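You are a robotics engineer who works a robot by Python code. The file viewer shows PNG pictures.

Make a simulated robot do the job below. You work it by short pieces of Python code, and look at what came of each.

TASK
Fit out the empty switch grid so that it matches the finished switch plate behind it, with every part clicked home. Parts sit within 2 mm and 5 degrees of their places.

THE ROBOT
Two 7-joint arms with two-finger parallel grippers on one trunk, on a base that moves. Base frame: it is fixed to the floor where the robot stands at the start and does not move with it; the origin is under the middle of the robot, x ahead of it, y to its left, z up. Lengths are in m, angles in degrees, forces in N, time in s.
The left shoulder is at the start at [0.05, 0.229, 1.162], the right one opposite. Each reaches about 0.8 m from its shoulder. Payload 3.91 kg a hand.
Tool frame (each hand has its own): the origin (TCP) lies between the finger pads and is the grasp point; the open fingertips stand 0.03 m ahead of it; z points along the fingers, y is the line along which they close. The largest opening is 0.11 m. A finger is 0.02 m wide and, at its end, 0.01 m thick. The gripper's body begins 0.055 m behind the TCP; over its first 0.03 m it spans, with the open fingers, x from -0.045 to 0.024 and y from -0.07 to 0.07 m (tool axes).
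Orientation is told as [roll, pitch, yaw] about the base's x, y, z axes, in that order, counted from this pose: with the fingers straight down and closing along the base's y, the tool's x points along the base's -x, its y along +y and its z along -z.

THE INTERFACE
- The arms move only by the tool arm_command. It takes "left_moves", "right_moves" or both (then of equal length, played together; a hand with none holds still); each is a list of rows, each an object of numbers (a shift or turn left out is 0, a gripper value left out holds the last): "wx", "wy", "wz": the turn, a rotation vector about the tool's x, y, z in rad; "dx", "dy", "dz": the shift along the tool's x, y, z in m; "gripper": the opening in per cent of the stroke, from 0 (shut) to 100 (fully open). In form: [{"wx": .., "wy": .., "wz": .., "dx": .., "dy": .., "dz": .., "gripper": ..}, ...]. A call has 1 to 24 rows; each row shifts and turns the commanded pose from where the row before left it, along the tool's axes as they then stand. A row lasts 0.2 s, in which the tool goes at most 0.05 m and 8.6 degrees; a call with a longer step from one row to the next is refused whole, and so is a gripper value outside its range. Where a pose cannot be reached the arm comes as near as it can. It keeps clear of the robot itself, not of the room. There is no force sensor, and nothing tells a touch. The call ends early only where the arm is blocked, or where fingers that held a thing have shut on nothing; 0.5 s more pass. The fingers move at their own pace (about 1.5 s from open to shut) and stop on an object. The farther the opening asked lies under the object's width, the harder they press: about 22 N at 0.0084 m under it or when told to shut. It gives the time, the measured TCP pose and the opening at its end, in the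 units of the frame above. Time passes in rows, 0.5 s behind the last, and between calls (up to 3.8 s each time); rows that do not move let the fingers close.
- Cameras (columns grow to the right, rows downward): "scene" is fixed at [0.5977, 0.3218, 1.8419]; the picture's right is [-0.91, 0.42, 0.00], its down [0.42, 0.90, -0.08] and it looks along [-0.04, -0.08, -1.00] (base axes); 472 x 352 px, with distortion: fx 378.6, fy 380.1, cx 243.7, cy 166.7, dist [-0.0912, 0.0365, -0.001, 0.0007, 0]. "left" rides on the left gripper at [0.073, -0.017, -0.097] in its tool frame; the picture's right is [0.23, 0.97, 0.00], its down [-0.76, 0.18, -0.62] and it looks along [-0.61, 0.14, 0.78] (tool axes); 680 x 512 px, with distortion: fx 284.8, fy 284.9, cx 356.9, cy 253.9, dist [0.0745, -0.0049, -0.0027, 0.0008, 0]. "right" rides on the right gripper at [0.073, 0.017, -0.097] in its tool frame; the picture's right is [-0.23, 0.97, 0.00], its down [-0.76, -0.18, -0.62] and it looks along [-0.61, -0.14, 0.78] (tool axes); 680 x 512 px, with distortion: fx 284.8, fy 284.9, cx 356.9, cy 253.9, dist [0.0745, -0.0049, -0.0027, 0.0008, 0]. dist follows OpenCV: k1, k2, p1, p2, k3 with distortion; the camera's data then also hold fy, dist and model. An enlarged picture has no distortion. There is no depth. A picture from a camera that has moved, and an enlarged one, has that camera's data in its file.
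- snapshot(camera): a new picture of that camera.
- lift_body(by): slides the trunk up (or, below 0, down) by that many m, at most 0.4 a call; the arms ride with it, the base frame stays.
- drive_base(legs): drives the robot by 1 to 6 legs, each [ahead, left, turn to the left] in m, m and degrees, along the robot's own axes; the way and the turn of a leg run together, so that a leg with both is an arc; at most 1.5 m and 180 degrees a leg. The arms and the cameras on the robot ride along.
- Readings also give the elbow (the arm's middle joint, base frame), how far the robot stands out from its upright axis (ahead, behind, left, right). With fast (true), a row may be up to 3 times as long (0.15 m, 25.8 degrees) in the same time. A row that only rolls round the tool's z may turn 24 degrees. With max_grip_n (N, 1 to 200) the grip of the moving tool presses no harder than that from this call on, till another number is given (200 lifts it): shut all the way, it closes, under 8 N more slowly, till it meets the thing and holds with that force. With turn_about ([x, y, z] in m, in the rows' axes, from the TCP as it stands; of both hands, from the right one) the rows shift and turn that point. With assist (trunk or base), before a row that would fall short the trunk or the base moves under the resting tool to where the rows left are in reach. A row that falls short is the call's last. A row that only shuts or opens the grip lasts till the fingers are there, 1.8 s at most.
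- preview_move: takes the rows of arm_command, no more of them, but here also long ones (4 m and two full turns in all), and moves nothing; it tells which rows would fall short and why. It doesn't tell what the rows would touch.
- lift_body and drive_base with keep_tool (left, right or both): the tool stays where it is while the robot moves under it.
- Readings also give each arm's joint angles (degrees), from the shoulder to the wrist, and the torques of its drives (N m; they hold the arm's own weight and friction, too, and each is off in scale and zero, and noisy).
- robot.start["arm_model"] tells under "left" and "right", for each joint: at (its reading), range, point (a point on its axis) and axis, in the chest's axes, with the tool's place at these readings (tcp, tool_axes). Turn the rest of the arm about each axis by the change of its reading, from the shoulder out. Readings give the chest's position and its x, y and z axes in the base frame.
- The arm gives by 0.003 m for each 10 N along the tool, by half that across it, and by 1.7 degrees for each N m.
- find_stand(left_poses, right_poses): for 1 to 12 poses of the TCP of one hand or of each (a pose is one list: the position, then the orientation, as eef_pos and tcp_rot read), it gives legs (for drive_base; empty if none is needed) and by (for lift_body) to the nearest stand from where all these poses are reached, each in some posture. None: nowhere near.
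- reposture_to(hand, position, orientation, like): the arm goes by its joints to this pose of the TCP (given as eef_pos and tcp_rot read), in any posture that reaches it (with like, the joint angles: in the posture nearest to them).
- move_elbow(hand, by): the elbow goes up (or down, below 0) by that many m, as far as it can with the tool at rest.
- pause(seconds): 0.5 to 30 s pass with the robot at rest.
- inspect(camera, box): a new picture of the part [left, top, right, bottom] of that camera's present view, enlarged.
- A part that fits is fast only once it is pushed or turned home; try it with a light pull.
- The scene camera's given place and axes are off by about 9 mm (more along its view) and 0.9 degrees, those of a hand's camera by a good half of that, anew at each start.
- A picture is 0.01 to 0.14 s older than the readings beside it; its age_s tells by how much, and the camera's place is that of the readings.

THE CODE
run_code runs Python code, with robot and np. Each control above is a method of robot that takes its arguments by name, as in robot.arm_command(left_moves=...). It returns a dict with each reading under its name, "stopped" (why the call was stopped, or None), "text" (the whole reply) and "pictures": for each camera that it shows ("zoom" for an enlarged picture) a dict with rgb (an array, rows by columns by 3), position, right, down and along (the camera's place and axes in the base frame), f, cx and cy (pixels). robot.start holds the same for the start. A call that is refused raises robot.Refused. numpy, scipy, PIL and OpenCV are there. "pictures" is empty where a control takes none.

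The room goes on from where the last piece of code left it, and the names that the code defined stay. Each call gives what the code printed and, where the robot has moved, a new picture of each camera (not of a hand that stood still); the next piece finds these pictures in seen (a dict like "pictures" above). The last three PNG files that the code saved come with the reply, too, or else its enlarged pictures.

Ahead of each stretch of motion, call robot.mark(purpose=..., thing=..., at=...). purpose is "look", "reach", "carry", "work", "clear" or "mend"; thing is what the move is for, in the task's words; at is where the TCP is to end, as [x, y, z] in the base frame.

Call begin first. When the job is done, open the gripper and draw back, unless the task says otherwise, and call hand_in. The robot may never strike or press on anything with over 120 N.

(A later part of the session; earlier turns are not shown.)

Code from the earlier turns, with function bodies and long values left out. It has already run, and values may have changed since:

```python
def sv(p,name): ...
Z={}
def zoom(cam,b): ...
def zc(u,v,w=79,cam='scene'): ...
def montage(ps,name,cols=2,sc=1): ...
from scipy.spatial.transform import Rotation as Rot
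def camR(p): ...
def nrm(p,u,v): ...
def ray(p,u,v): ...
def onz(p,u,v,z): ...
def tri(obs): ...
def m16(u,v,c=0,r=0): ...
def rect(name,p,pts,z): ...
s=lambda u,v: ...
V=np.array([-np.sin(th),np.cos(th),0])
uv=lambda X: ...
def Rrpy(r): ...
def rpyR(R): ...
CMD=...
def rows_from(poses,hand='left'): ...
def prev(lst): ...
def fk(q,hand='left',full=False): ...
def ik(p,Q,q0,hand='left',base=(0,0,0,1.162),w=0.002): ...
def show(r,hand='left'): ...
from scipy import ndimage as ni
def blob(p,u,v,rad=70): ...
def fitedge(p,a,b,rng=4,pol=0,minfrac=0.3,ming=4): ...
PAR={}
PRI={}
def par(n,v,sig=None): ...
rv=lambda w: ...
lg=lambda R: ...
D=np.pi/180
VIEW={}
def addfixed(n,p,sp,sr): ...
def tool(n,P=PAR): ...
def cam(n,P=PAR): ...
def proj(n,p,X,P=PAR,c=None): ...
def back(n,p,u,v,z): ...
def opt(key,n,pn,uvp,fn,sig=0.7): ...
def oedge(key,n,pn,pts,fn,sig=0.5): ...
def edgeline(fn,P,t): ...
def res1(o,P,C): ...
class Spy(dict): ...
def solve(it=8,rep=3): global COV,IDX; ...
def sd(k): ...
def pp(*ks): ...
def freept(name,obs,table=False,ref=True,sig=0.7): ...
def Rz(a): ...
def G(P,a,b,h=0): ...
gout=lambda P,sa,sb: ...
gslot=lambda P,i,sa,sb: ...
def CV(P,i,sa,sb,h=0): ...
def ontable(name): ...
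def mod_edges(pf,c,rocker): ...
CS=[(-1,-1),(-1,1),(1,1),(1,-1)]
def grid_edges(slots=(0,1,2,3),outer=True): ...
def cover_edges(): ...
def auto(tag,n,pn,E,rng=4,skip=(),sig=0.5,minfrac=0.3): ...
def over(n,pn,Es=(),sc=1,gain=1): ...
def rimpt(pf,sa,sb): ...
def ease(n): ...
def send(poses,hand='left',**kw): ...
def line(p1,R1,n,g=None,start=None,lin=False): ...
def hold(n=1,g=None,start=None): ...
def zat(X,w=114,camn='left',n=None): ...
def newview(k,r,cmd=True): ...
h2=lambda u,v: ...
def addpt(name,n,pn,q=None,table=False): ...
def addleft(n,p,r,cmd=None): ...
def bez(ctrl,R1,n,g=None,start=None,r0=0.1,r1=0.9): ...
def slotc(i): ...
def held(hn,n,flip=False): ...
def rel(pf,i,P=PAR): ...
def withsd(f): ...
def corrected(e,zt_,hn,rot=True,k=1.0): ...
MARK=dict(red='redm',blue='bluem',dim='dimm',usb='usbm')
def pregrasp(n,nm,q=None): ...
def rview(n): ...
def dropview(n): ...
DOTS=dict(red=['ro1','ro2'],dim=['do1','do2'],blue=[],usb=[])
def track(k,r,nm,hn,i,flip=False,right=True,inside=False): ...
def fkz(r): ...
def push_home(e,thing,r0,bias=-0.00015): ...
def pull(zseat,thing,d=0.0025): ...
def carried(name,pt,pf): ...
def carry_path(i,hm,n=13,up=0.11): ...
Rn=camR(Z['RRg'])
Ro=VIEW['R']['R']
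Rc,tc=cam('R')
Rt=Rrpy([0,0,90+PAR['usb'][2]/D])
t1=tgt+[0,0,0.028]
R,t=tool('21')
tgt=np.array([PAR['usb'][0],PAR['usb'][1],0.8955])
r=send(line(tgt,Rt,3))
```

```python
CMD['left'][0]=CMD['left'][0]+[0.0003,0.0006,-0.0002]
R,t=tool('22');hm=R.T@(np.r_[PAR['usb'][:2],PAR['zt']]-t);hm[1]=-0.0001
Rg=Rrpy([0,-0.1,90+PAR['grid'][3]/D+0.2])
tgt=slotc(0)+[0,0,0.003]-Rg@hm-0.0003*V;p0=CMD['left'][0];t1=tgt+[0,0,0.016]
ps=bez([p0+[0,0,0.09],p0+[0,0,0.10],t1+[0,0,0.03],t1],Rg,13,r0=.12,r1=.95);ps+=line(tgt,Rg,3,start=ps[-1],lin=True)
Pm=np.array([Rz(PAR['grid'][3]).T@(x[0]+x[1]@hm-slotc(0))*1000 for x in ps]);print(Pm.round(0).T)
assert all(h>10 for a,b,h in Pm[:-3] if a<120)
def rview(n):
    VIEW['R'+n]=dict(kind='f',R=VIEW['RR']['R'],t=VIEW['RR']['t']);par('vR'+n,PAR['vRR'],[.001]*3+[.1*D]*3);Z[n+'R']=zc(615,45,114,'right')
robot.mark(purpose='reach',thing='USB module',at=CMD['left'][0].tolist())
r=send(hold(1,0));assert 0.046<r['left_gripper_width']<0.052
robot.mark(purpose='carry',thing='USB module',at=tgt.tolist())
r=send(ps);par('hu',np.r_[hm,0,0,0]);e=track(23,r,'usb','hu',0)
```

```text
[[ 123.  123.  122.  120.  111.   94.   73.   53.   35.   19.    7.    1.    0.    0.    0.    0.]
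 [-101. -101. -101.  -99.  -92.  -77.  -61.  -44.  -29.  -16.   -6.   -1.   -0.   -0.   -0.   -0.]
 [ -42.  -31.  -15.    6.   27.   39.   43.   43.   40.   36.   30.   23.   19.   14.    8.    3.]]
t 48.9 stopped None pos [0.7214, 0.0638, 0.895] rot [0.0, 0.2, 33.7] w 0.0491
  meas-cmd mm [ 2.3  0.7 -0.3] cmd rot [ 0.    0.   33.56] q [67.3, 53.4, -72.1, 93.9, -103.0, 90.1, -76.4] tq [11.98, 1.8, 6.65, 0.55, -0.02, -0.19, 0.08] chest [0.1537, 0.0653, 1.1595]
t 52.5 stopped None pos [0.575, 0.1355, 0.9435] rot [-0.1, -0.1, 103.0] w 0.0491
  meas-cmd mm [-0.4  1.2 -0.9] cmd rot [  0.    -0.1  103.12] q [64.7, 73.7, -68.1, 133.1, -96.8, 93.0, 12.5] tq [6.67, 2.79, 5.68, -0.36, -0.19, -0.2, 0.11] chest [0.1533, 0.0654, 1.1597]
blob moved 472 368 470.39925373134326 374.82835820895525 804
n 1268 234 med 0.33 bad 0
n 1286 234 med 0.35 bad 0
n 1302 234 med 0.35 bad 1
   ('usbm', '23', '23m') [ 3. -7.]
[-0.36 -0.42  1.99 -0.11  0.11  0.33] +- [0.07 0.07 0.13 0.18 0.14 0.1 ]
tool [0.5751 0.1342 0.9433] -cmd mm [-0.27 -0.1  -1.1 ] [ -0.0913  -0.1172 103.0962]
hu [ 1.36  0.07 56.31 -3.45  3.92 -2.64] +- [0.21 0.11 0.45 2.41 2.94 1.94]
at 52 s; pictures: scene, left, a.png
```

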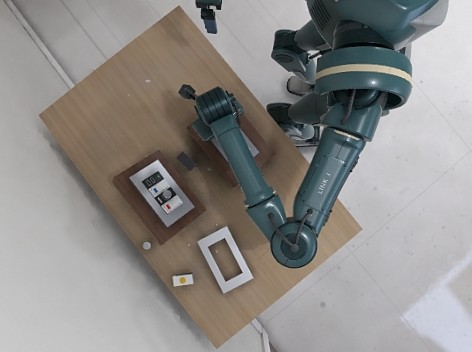

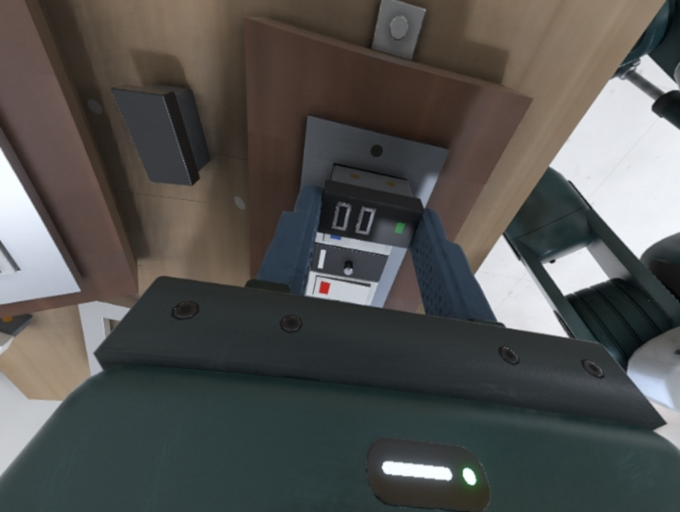

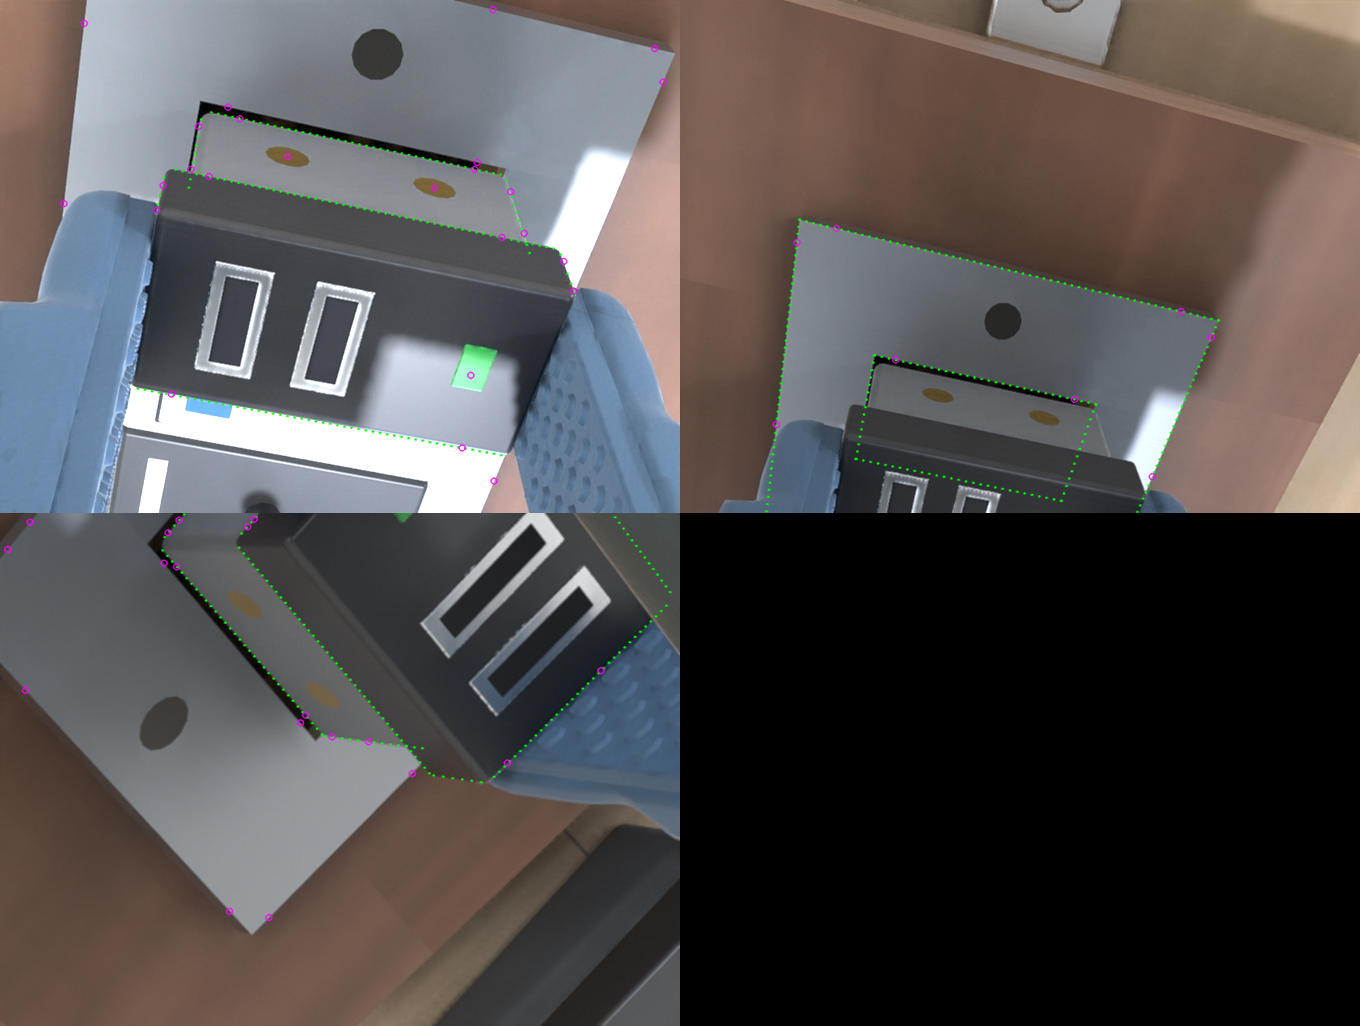

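```python
_blob=blob
def blob(p,u,v,rad=70):
    im=np.asarray(p['rgb'],float);gch=im[...,1]-0.5*(im[...,0]+im[...,2])
    if gch[int(round(v)),int(round(u))]>30:
        m=gch>0.5*gch[int(round(v)),int(round(u))];lab,_=ni.label(m);yy,xx=np.nonzero(lab==lab[int(round(v)),int(round(u))]);return xx.mean(),yy.mean()
    return _blob(p,u,v,rad)
pf=held('hu','23');fn=carried('usb','usbm',pf);opt('usbm','23','23m',blob(Z['23m'],472,368),fn);solve(4,rep=4);e=withsd(lambda:rel(pf,0))
assert abs(e[:2]).max()<0.7
e2=e.copy();e2[3:5]=0;e2[5]*=0.6
p1,R1=corrected(e2,1.2,'hu',k=0.85);ps=line(p1,R1,1);ps+=line(p1-[0,0,0.0048],R1,3,start=ps[-1])
robot.mark(purpose='carry',thing='USB module',at=ps[-1][0].tolist())
r=send(ps);e=track(24,r,'usb','hu',0,inside=True)
```

```text
n 1302 234 med 0.3 bad 1
   (('usb', ('bd', 0, -1, -1)), 'RR', 'RRu') [4.  4.1]
[-0.35 -0.39  1.98  0.09  0.08  0.38] +- [0.07 0.06 0.13 0.17 0.14 0.1 ]
t 53.5 stopped None pos [0.5742, 0.1346, 0.9389] rot [-0.1, 0.0, 103.0] w 0.0491
  meas-cmd mm [-1.4 -0.1  0.1] cmd rot [  0.    -0.1  102.89] q [64.0, 74.0, -68.4, 133.2, -97.6, 92.2, 12.2] tq [6.29, 3.27, 5.28, 0.06, -0.14, -0.15, 0.15] chest [0.1533, 0.0654, 1.1597]
n 1334 252 med 0.33 bad 0
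n 1348 252 med 0.33 bad 0
n 1354 252 med 0.33 bad 0
[-0.36  0.66 -2.72  0.24  0.02  0.31] +- [0.08 0.18 0.15 0.32 0.16 0.1 ]
tool [0.5749 0.135  0.9388] -cmd mm [-0.76  0.36 -0.06] [ -0.1361  -0.093  103.0468]
h24 [ 1.25  0.09 56.35 -2.68 -2.51 -2.9 ] +- [0.2  0.08 0.4  2.52 5.53 1.78]
at 53 s; pictures: scene, left, a.png
```

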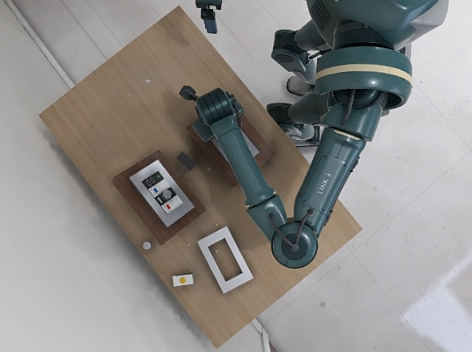

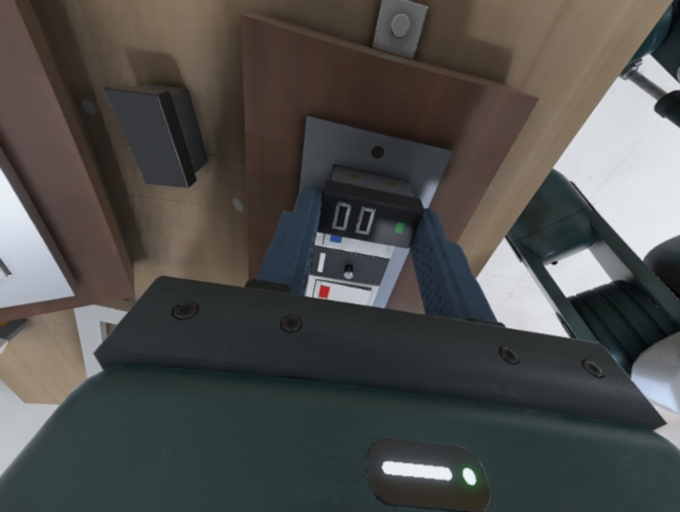

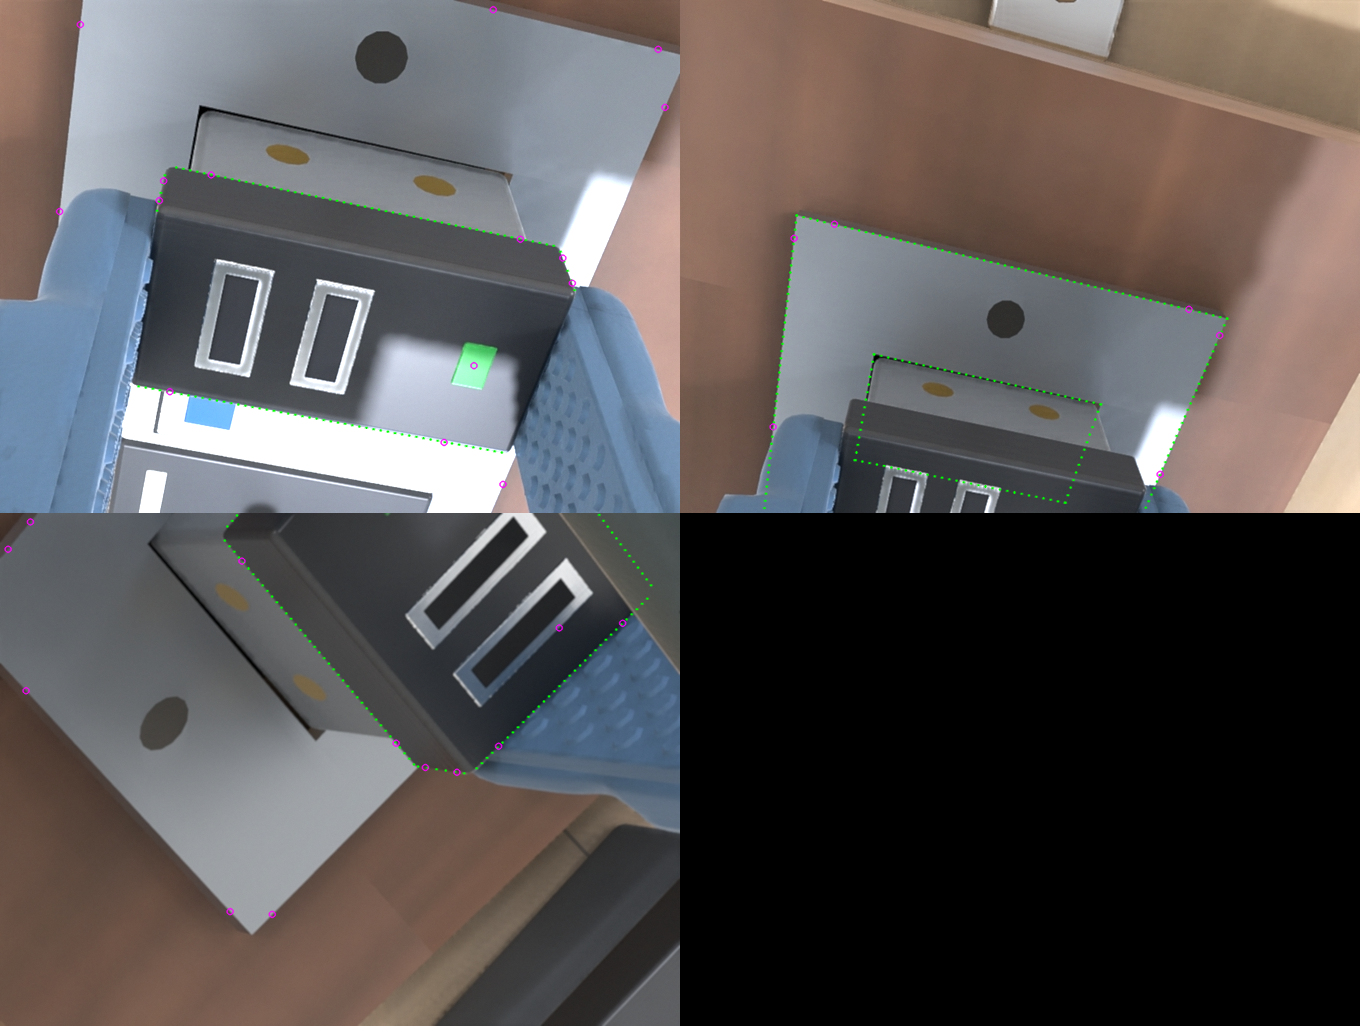

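```python
dropview('24')
r,zseat=push_home(e,'USB module',r,bias=-0.0008);print(zseat);e=track(25,r,'usb','hu',0,inside=True,right=False);dropview('25')
if e[2]<-23.6:
    r=pull(zseat,'USB module',0.0022);e=track(26,r,'usb','hu',0,inside=True)
```

```text
t 54.3 stopped None pos [0.5749, 0.1339, 0.9256] rot [-0.2, -0.1, 103.0] w 0.0491
  meas-cmd mm [-0.9  0.   0. ] cmd rot [  0.    -0.1  102.89] q [62.4, 73.6, -69.5, 132.7, -99.8, 90.8, 12.2] tq [5.8, 2.72, 4.73, 0.08, 0.13, -0.23, 0.08] chest [0.1532, 0.0654, 1.1597]
lag 0.0002903713877363545
t 55.4 stopped None pos [0.5753, 0.1343, 0.916] rot [-0.2, 0.1, 103.0] w 0.0491
  meas-cmd mm [-0.5  0.4  4.2] cmd rot [  0.    -0.1  102.89] q [61.1, 73.6, -70.1, 132.3, -101.3, 89.4, 11.9] tq [2.39, 2.77, 2.24, -0.57, -0.04, -0.79, 0.06] chest [0.1516, 0.066, 1.1585]
0.9175518364043121
n 1322 246 med 0.33 bad 0
n 1336 246 med 0.34 bad 0
n 1336 246 med 0.34 bad 0
[ -0.28   0.26 -24.76  -0.    -0.15   0.26] +- [0.1  0.22 0.24 0.37 0.17 0.13]
tool [0.575  0.1347 0.9169] -cmd mm [-0.77  0.77  5.16] [ -0.1753   0.0557 103.0454]
h25 [ 1.13  0.07 56.5  -0.45 -0.93 -2.21] +- [0.22 0.08 0.43 2.57 6.37 2.21]
t 56.1 stopped None pos [0.5755, 0.1341, 0.916] rot [-0.2, -0.2, 103.1] w 0.0491
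  meas-cmd mm [-0.3  0.2 -3.8] cmd rot [  0.    -0.1  102.89] q [61.3, 73.3, -70.1, 132.3, -101.1, 90.0, 12.2] tq [8.81, 2.1, 7.17, 0.57, -0.04, -0.6, 0.09] chest [0.1537, 0.0657, 1.1589]
n 1334 252 med 0.32 bad 0
n 1348 252 med 0.33 bad 0
n 1350 252 med 0.33 bad 0
[ -0.27   0.18 -24.47   0.26  -0.09   0.28] +- [0.1  0.21 0.22 0.37 0.17 0.11]
tool [0.5751 0.1344 0.917 ] -cmd mm [-0.67  0.49 -2.7 ] [ -0.11    -0.2625 103.1036]
h26 [ 1.23  0.04 56.36 -0.42  0.01 -1.49] +- [0.21 0.08 0.42 2.57 6.36 1.91]
at 56 s; pictures: scene, left, a.png
```

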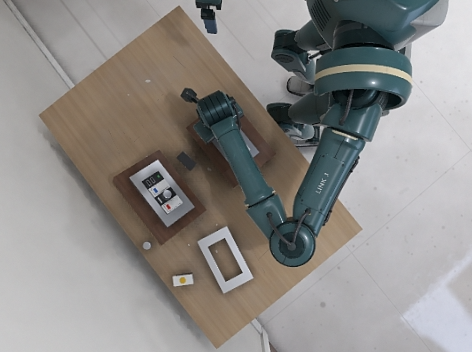

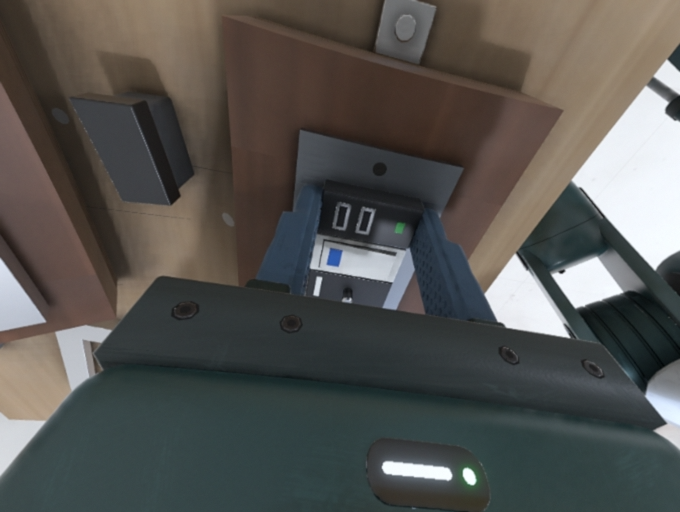

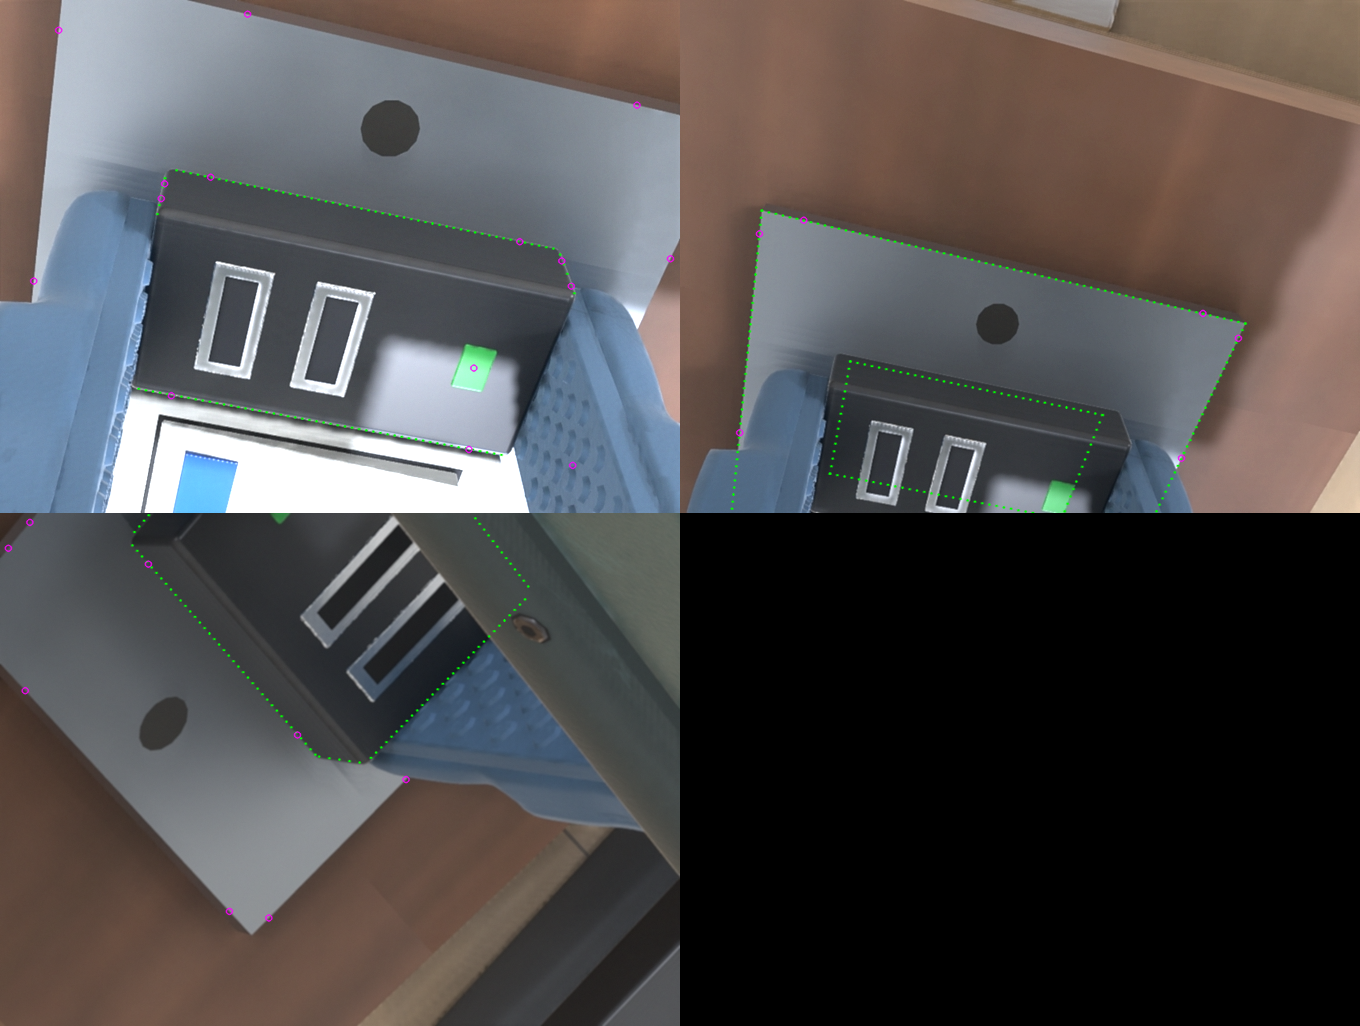

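```python
dropview('26');solve(3,rep=5);pp('cover','cdim','zt')
p0=CMD['left'][0]
robot.mark(purpose='clear',thing='USB module',at=p0.tolist())
r=send(hold(1,58))
tgt=np.array([PAR['cover'][0],PAR['cover'][1],PAR['zt'][0]+0.0332]);Rt=Rrpy([0,0,90+PAR['cover'][3]/D])
robot.mark(purpose='reach',thing='cover plate',at=tgt.tolist())
ps=bez([p0+[0,0,0.10],tgt+[0,0,0.13],tgt+[0,0,0.06],tgt],Rt,15,g=95,r0=0.16,r1=0.83)
print(np.array([x[0] for x in ps]).T.round(3))
r=send(ps);newview(27,r)
def covpics(n):
    Z[n+'a']=zc(400,90,230,'left');Z[n+'b']=zc(365,230,230,'left');Z[n+'c']=zc(500,70,170,'left');Z[n+'d']=zc(300,70,170,'left')
    return [n+x for x in 'abcd']
pns=covpics('27');montage([over('27',pn,[cover_edges()]) for pn in pns],'a.png')
```

```text
n 1302 234 med 0.33 bad 0
cover [714.22 440.8  851.02  29.35] +- [0.32 0.35 0.53 1.11]
cdim [43.86 75.81 25.51 51.07] +- [0.08 0.13 0.06 0.08]
zt [838.81] +- [0.46]
t 56.8 stopped None pos [0.5761, 0.1347, 0.9194] rot [0.1, 0.2, 103.2] w 0.0638
  meas-cmd mm [ 0.3  0.8 -0.4] cmd rot [  0.    -0.1  102.89] q [61.3, 73.6, -69.8, 132.1, -100.6, 89.6, 11.7] tq [6.54, 4.02, 5.83, 0.06, 0.02, -0.27, 0.06] chest [0.1536, 0.0655, 1.1593]
[[0.576 0.578 0.585 0.596 0.61  0.626 0.643 0.66  0.677 0.692 0.704 0.712 0.714 0.714 0.714]
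 [0.134 0.139 0.154 0.178 0.209 0.245 0.283 0.321 0.358 0.392 0.419 0.435 0.44  0.441 0.441]
 [0.925 0.939 0.956 0.97  0.979 0.984 0.984 0.98  0.972 0.959 0.939 0.915 0.893 0.877 0.872]]
t 60.2 stopped None pos [0.7134, 0.4417, 0.8717] rot [-0.1, 0.3, 91.7] w 0.1038
  meas-cmd mm [-0.8  0.9 -0.3] cmd rot [ 0.    0.   91.68] q [59.8, 101.1, -84.6, 90.0, -83.7, 65.5, -69.0] tq [2.97, 6.94, 6.17, -1.47, -0.12, -0.16, 0.12] chest [0.1527, 0.0645, 1.1602]
at 60 s; pictures: scene, left, a.png
```

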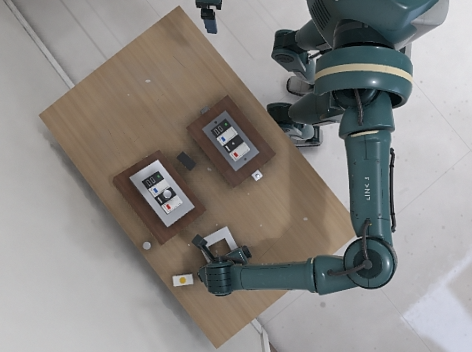

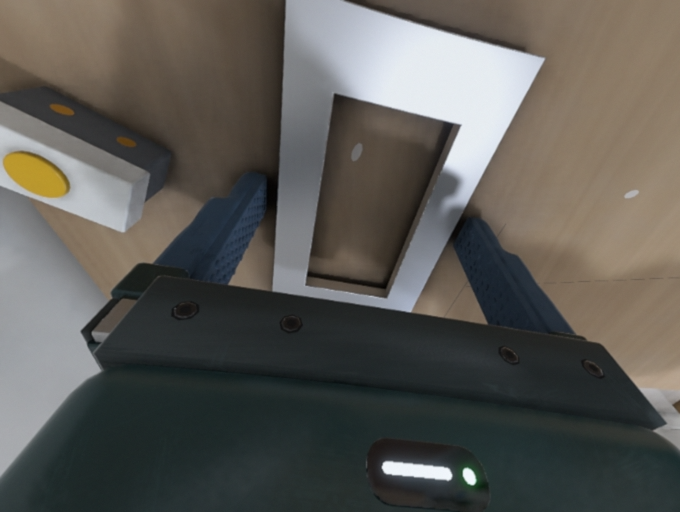

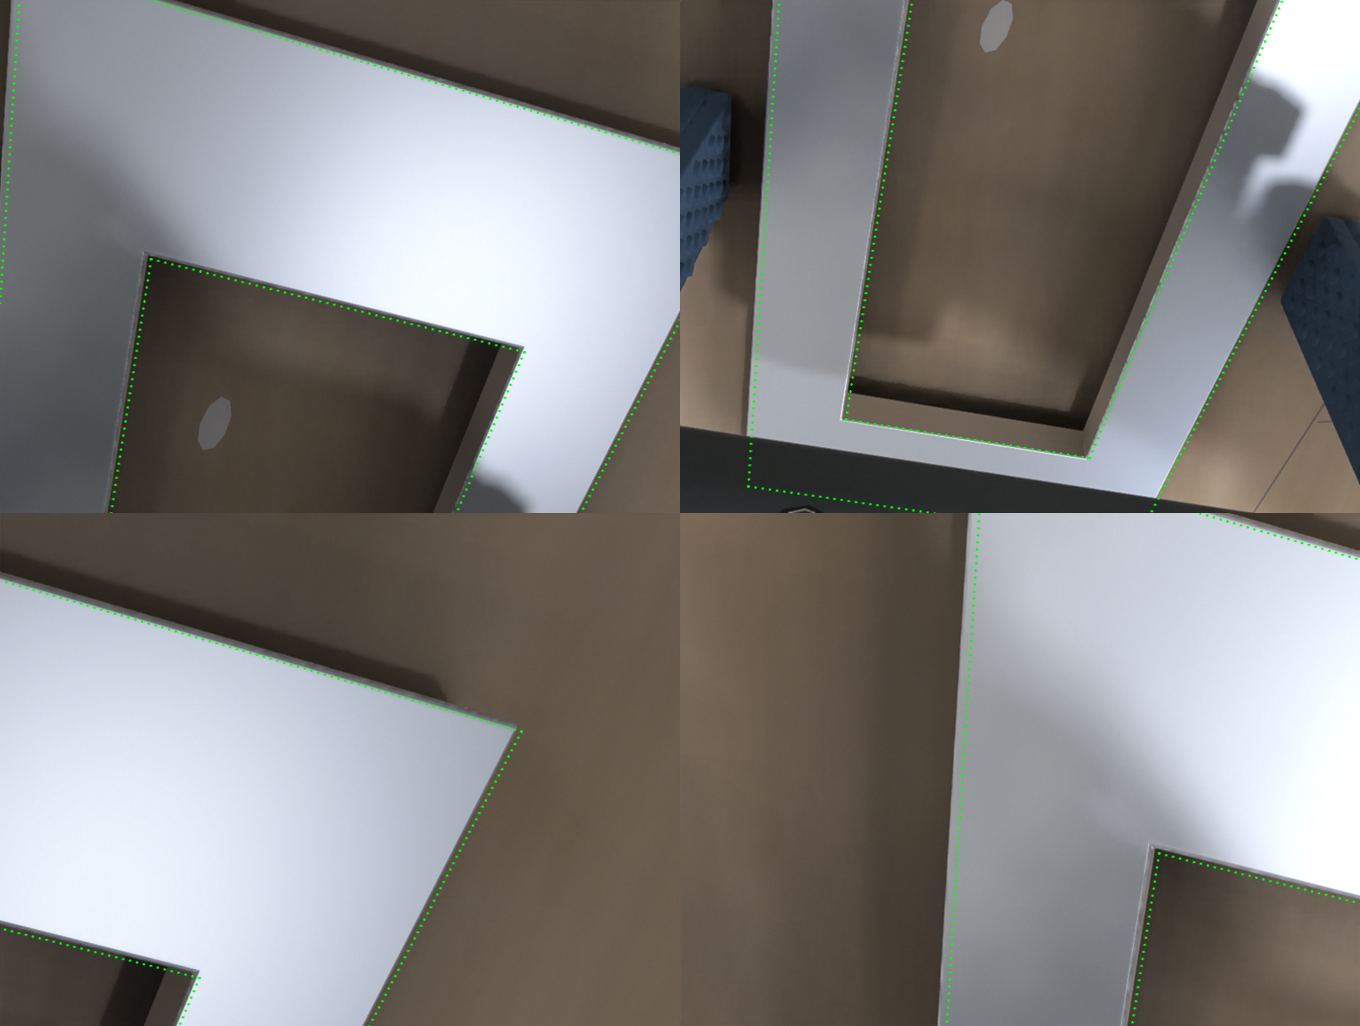

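```python
par('cw',[0.0085],0.002)
def cov_tab(P):g=P['cover'];return Rz(g[3]),g[:3]
def cov_edges2(pf):
    E={}
    def pt(P,i,s,low):R,t=pf(P);return t+R@np.array([s[0]*P['cdim'][2*i],s[1]*P['cdim'][2*i+1],-P['cw'][0] if low else 0])
    for i,k,low in [(0,0,0),(0,2,0),(0,3,0),(1,0,0),(1,1,0),(1,3,0),(1,0,1),(1,1,1),(1,2,1)]:
        E[('ce',i,k,low)]=lambda P,i=i,k=k,low=low:(pt(P,i,CS[k],low),pt(P,i,CS[(k+1)%4],low))
    return E
addpt('spot3','27','27a',(214,423));Z['27s']=zc(622,194,114,'left');addpt('spot2','27','27s')
for pn,q,i,sa,sb in [('27a',(524,347),1,-1,-1),('27b',(407,458),1,-1,1),('27b',(160,419),1,1,1),('27c',(516,215),0,-1,-1)]:
    opt(('cv',i,sa,sb),'27',pn,q,lambda P,i=i,sa=sa,sb=sb:CV(P,i,sa,sb),2)
solve(3,rep=9)
for rng in(3,2):
    for pn in pns:auto('c','27',pn,cov_edges2(cov_tab),rng,sig=.8)
    solve(3,rep=3.5)
pp('cover','cdim','cw','ext');R,t=tool('27');hm=R.T@(PAR['cover'][:3]-t);print(hm,rpyR(R),(t-CMD['left'][0])*1000)
Z['27S']=zc(231,141,90)
montage([over('27',pn,[cov_edges2(cov_tab)]) for pn in pns],'a.png');montage([Z['27S'],Z['model']],'b.png',2,1.5)
```

```text
n 1321 241 med 0.34 bad 0
n 1361 241 med 0.35 bad 3
   (('red', ('bd', 2, 1, -1)), '0', 'L1') [-3.2 -3.8]
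   (('red', ('fl', 1, 1, 1)), '3', '3m') [ 3.3 -3.6]
   (('usb', ('bd', 0, -1, -1)), 'RR', 'RRu') [3.8 3.9]
n 1363 241 med 0.34 bad 3
   (('red', ('bd', 2, 1, -1)), '0', 'L1') [-3.2 -3.8]
   (('red', ('fl', 1, 1, 1)), '3', '3m') [ 3.3 -3.6]
   (('usb', ('bd', 0, -1, -1)), 'RR', 'RRu') [3.8 3.9]
cover [714.52 440.89 850.85  28.79] +- [0.25 0.31 0.46 0.92]
cdim [43.94 75.7  25.55 51.18] +- [0.06 0.09 0.04 0.07]
cw [7.87] +- [0.14]
ext [ 1.22 -5.4  -5.14  1.46  2.91  9.19] +- [0.21 0.15 0.4  0.65 0.64 0.71]
[ 0.0011 -0.0011  0.0202] [-0.1069  0.2005 91.6661] [-0.907   1.2111 -0.9979]
at 60 s; pictures: a.png, b.png
```

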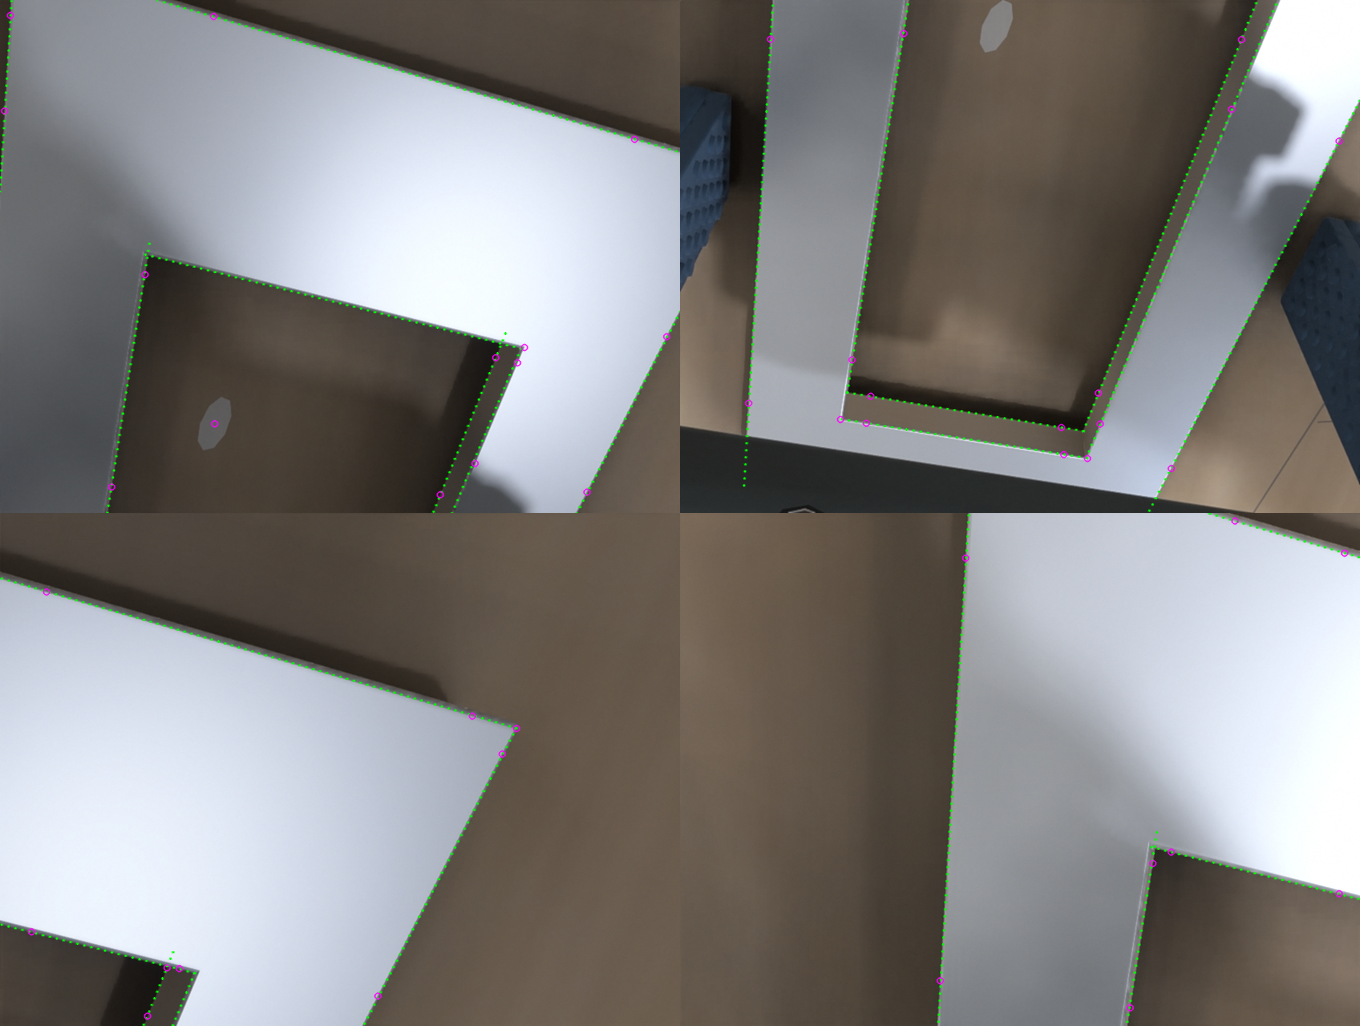

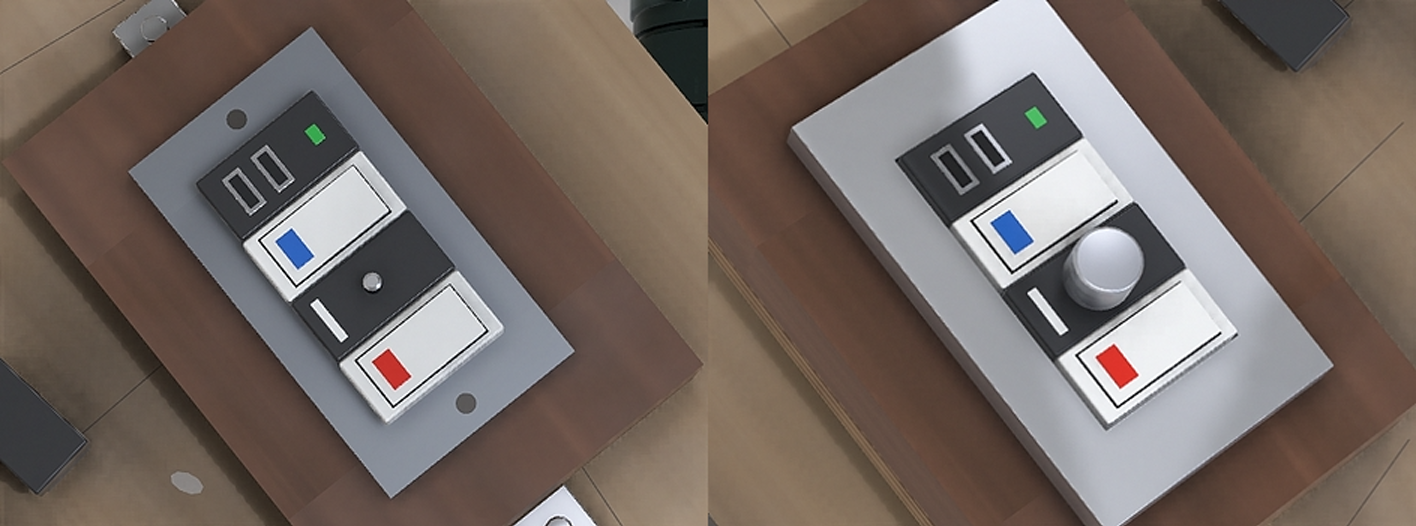

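```python
hm[1]=0
Rg=Rrpy([0,0,90+PAR['grid'][3]/D])
tgt=PAR['grid'][:3]+[0,0,0.0232]-Rg@hm+[0.0004,-0.0002,0];p0=CMD['left'][0];t1=tgt+[0,0,0.018]
ps=bez([p0+[0,0,0.11],p0+[0,0,0.125],t1+[0,0,0.05],t1],Rg,14,r0=.15,r1=.9);ps+=line(tgt,Rg,3,start=ps[-1],lin=True)
print(np.array([x[0] for x in ps]).T.round(3))
robot.mark(purpose='reach',thing='cover plate',at=CMD['left'][0].tolist())
r=send(hold(1,0));assert 0.083<r['left_gripper_width']<0.09
robot.mark(purpose='carry',thing='cover plate',at=tgt.tolist())
r=send(ps);par('hc',np.r_[hm,0,0,0]);newview(28,r);pns=covpics('28');rview('28')
Z['28R']=zc(615,50,128,'right')
pf=held('hc','28')
montage([over('28',pn,[cov_edges2(pf)]) for pn in pns[:2]]+[over('R28','28R',[cov_edges2(pf),grid_edges([])])],'a.png')
```

```text
[[0.714 0.714 0.713 0.708 0.694 0.676 0.656 0.636 0.617 0.599 0.585 0.574 0.568 0.567 0.567 0.567 0.567]
 [0.441 0.441 0.439 0.429 0.404 0.37  0.334 0.297 0.262 0.23  0.203 0.183 0.173 0.171 0.171 0.171 0.171]
 [0.878 0.894 0.918 0.947 0.969 0.98  0.984 0.984 0.982 0.978 0.971 0.962 0.952 0.946 0.94  0.934 0.928]]
t 61.3 stopped None pos [0.7136, 0.4425, 0.8725] rot [-0.1, 0.3, 91.7] w 0.0875
  meas-cmd mm [-0.6  1.7  0.5] cmd rot [ 0.    0.   91.68] q [59.8, 101.2, -84.5, 90.1, -83.7, 65.7, -69.0] tq [3.06, 7.38, 6.62, -1.67, -0.05, -0.11, 0.1] chest [0.1526, 0.0645, 1.1602]
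t 65.1 stopped None pos [0.5687, 0.1715, 0.9287] rot [0.1, 0.2, 102.8] w 0.0875
  meas-cmd mm [1.3 0.1 0.3] cmd rot [  0.    0.  102.9] q [57.9, 83.0, -66.4, 136.5, -98.6, 86.8, 7.2] tq [5.1, 4.47, 5.51, -0.1, -0.14, -0.23, 0.1] chest [0.1535, 0.0656, 1.1599]
at 65 s; pictures: scene, left, a.png
```

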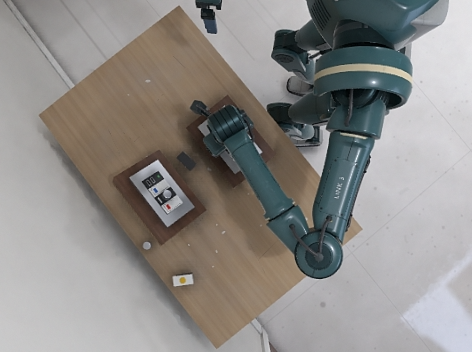

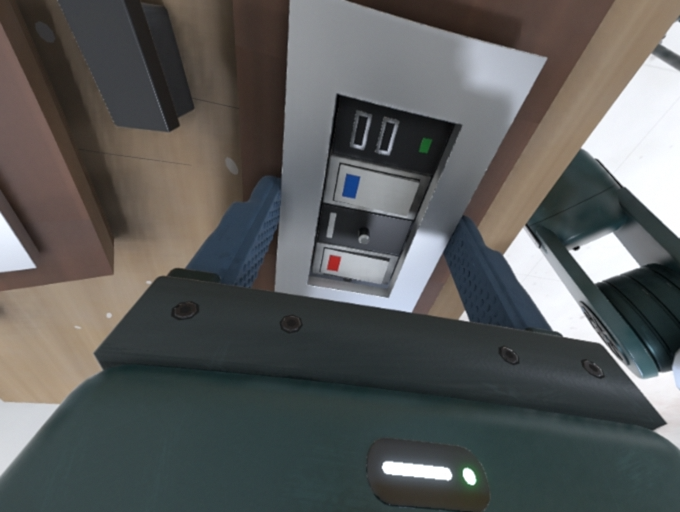

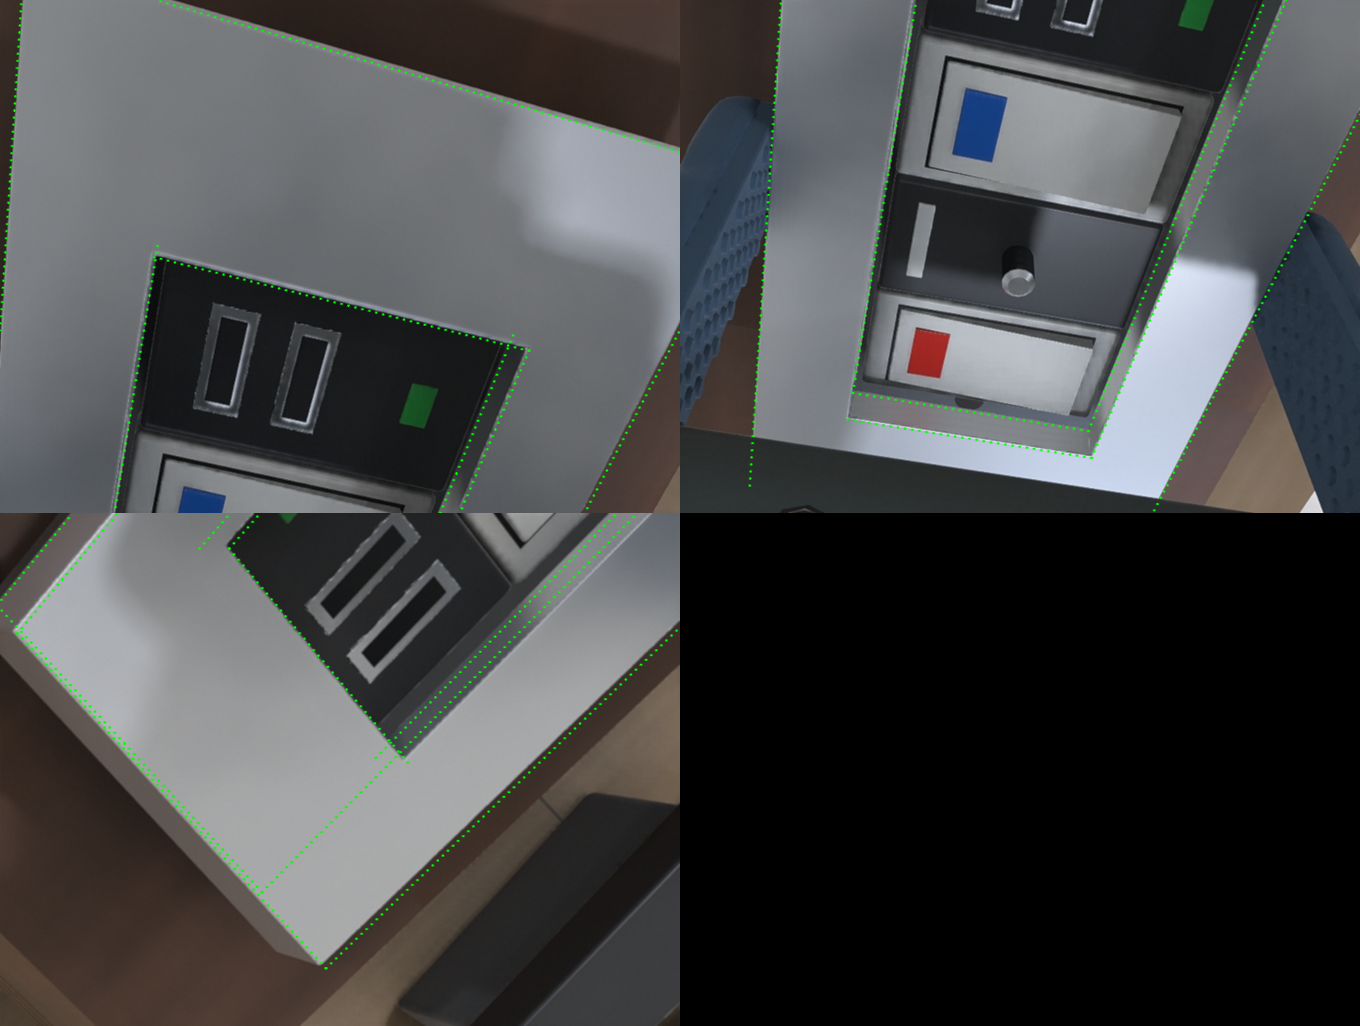

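```python
SL=dict(usb=0,blue=1,dim=2,red=3)
for nm in SL:par('s'+nm,np.zeros(4),[.0003,.00025,.00015,.2*D])
def seated(nm):
    def f(P):x=P['s'+nm];return Rz(P['grid'][3]+x[3]),G(P,x[0],(SL[nm]-1.5)*P['gdim'][4]+x[1],-P['mdim'][4]+x[2])
    return f
def seatobs(n,pn,names):
    for nm in names:
        fn=carried(nm,MARK[nm],seated(nm));opt('s'+nm,n,pn,blob(Z[pn],*proj(n,Z[pn],fn(PAR))),fn)
seatobs('20','20g',['blue']);seatobs('20','20h',['dim','red']);seatobs('S','27S',SL)
shf=carried('dim','shaft',seated('dim'));opt('sshaft','20','20h',(369.5,195.5),shf,1.0)
seatobs('28','28a',['usb']);seatobs('28','28b',['blue','dim','red']);opt('sshaft','28','28b',(337.5,285),shf,1.0)
freept('port1',[('21','21m',221,263),('22','22m',*h2(445,544))],sig=1);
fnp=carried('usb','port1',seated('usb'));opt('sport','28','28a',blob(Z['28a'],227,360),fnp,1)
for nm,q,sa,sb in [('blue',(265,56),1,-1),('blue',(245,167),1,1),('blue',(504,106),-1,-1),('red',(218,304),1,-1),('red',(206,380),1,1),('red',(414,337),-1,-1)]:opt((nm,'rim',sa,sb),'28','28b',q,rimpt(seated(nm),sa,sb),1.5)
for pn,q,sa,sb in [('28a',(529,347),-1,-1),('28b',(413,457),-1,1),('28b',(168,418),1,1),('28a',(152,253),1,-1)]:
    opt(('cvh',sa,sb),'28',pn,q,lambda P,sa=sa,sb=sb,pf=pf:pf(P)[1]+pf(P)[0]@np.array([sa*P['cdim'][2],sb*P['cdim'][3],0]),2)
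solve(3,rep=9)
def relc(pf,P=PAR):
    R,t=pf(P);Q=Rz(P['grid'][3]);return np.r_[Q.T@(t-P['grid'][:3])*1000,Rot.from_matrix(Q.T@R).as_rotvec()/D]
for rng in(4,2):
    for pn in pns:auto('c','28',pn,cov_edges2(pf),rng,sig=.8,skip=[('ce',1,0,1),('ce',1,0,0)])
    solve(3,rep=4)
e=withsd(lambda:relc(pf));pp('hc',*['s'+n for n in SL]);print((tool('28')[1]-CMD['left'][0])*1000,rpyR(tool('28')[0]))
montage([over('28',pn,[cov_edges2(pf)],gain=1.4) for pn in pns],'a.png')
```

```text
n 1443 278 med 0.34 bad 0
n 1475 278 med 0.34 bad 0
n 1477 278 med 0.35 bad 0
[ 0.73 -0.66 22.6  -0.   -0.39 -0.11] +- [0.11 0.19 0.33 0.13 0.27 0.08]
hc [ 1.36  0.08 20.6   8.29 -1.91  0.06] +- [0.21 0.11 0.44 4.48 1.78 0.94]
susb [-0.17 -0.31 -0.02  0.83] +- [0.13 0.16 0.14 3.4 ]
sblue [ 0.23 -0.04 -0.01  0.74] +- [0.1  0.12 0.14 3.12]
sdim [ 0.15  0.06 -0.02  1.08] +- [0.1  0.13 0.14 3.31]
sred [ 0.25  0.06 -0.01  1.43] +- [0.1  0.14 0.14 3.29]
[ 0.5052  0.0414 -0.192 ] [  0.0826   0.1098 102.7995]
at 65 s; pictures: a.png
```

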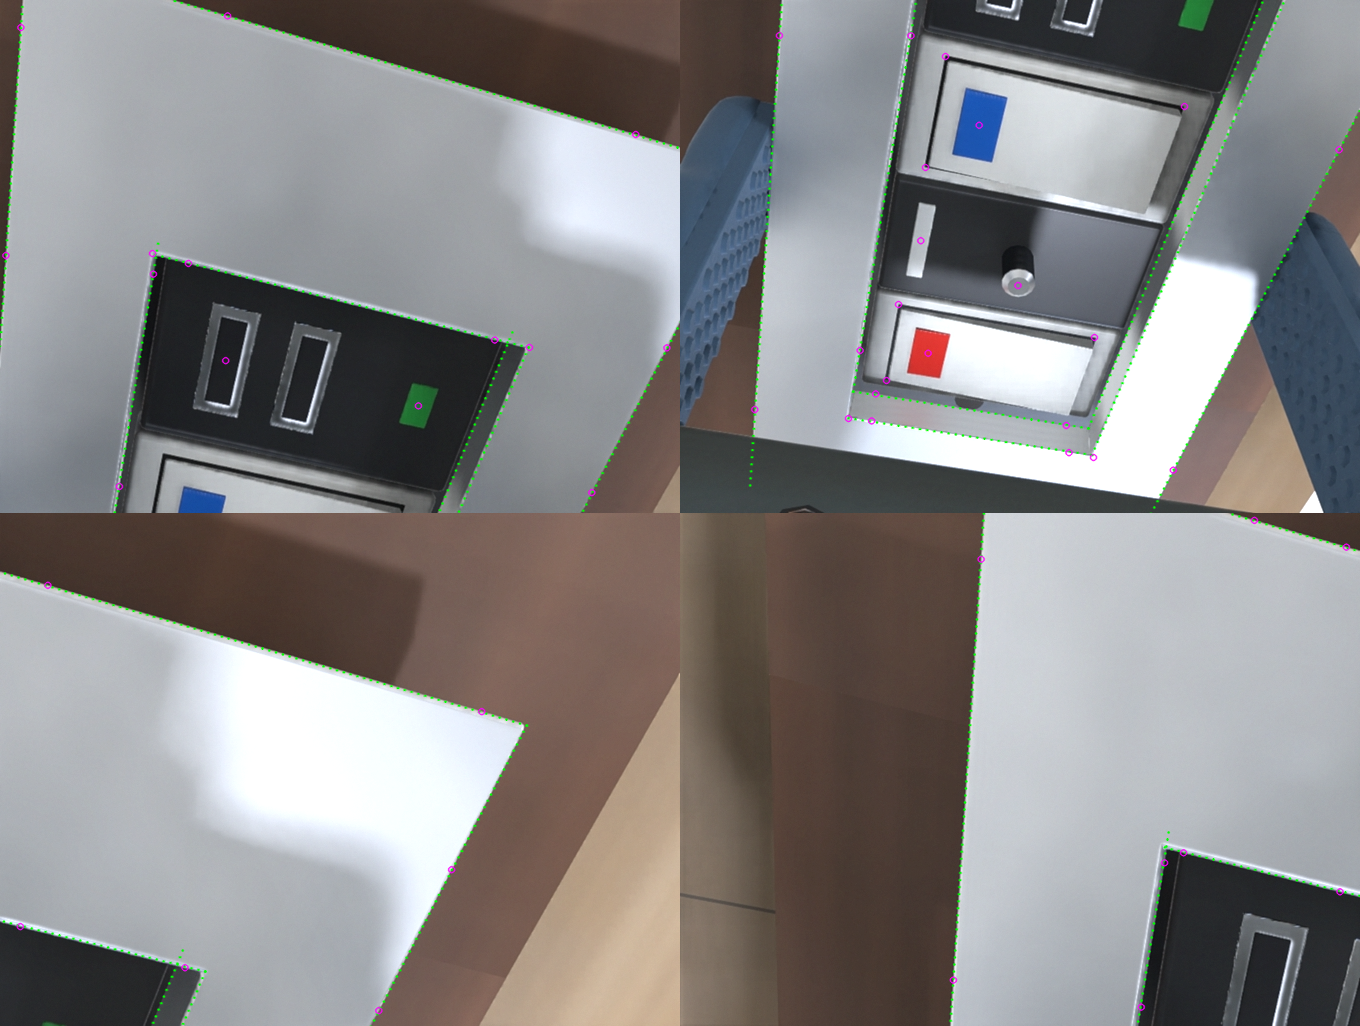

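```python
e2=np.array([0.6,-0.35,e[2],0,0,0])
p1,R1=corrected(e2,21.2,'hc',rot=False);ps=line(p1,R1,1);ps+=line(p1-[0,0,0.0045],R1,3,start=ps[-1])
robot.mark(purpose='carry',thing='cover plate',at=ps[-1][0].tolist())
r=send(ps)
def trackc(k,r):
    n=str(k);newview(k,r,False);pns=covpics(n);Z[n+'R']=zc(615,50,128,'right')
    par('h'+n,PAR['hc'],[.0003,.0001,.001,.2*D,1*D,.1*D]);pf=held('h'+n,n)
    seatobs(n,n+'a',['usb']);seatobs(n,n+'b',['blue','red']);solve(2,rep=99)
    seatobs(n,n+'b',['dim']);opt('sport',n,n+'a',blob(Z[n+'a'],*proj(n,Z[n+'a'],fnp(PAR))),fnp,1)
    for rng in(5,2):
        for pn in pns:auto('c',n,pn,cov_edges2(pf),rng,sig=.8,skip=[('ce',1,0,1),('ce',1,0,0),('ce',1,1,1),('ce',1,2,1)])
        solve(3,rep=4)
    e=withsd(lambda:relc(pf));pp('h'+n);print('tool',tool(n)[1],(tool(n)[1]-CMD['left'][0])*1000,rpyR(tool(n)[0]))
    montage([over(n,pn,[],gain=1.4) for pn in pns[:2]]+[Z[n+'R']],'a.png');return e
e=trackc(29,r)
```

```text
t 66.0 stopped None pos [0.5663, 0.1726, 0.923] rot [0.2, 0.3, 103.0] w 0.0875
  meas-cmd mm [-0.4  1.   0.5] cmd rot [  0.    0.  102.9] q [57.0, 83.1, -66.9, 136.6, -99.7, 85.8, 7.4] tq [4.65, 4.86, 4.79, 0.79, 0.11, 0.05, 0.1] chest [0.1535, 0.0655, 1.1599]
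n 1495 290 med 0.34 bad 0
n 1525 290 med 0.35 bad 0
n 1525 290 med 0.35 bad 0
[-0.27 -0.08 16.8  -0.09 -0.33  0.  ] +- [0.11 0.19 0.33 0.13 0.18 0.08]
h29 [ 1.34  0.05 20.61  8.12 -2.82  0.14] +- [0.16 0.07 0.38 2.84 1.82 0.84]
tool [0.5667 0.1718 0.9224] [ 0.0444  0.2109 -0.0992] [  0.1358   0.2534 102.9128]
at 66 s; pictures: scene, left, a.png
```

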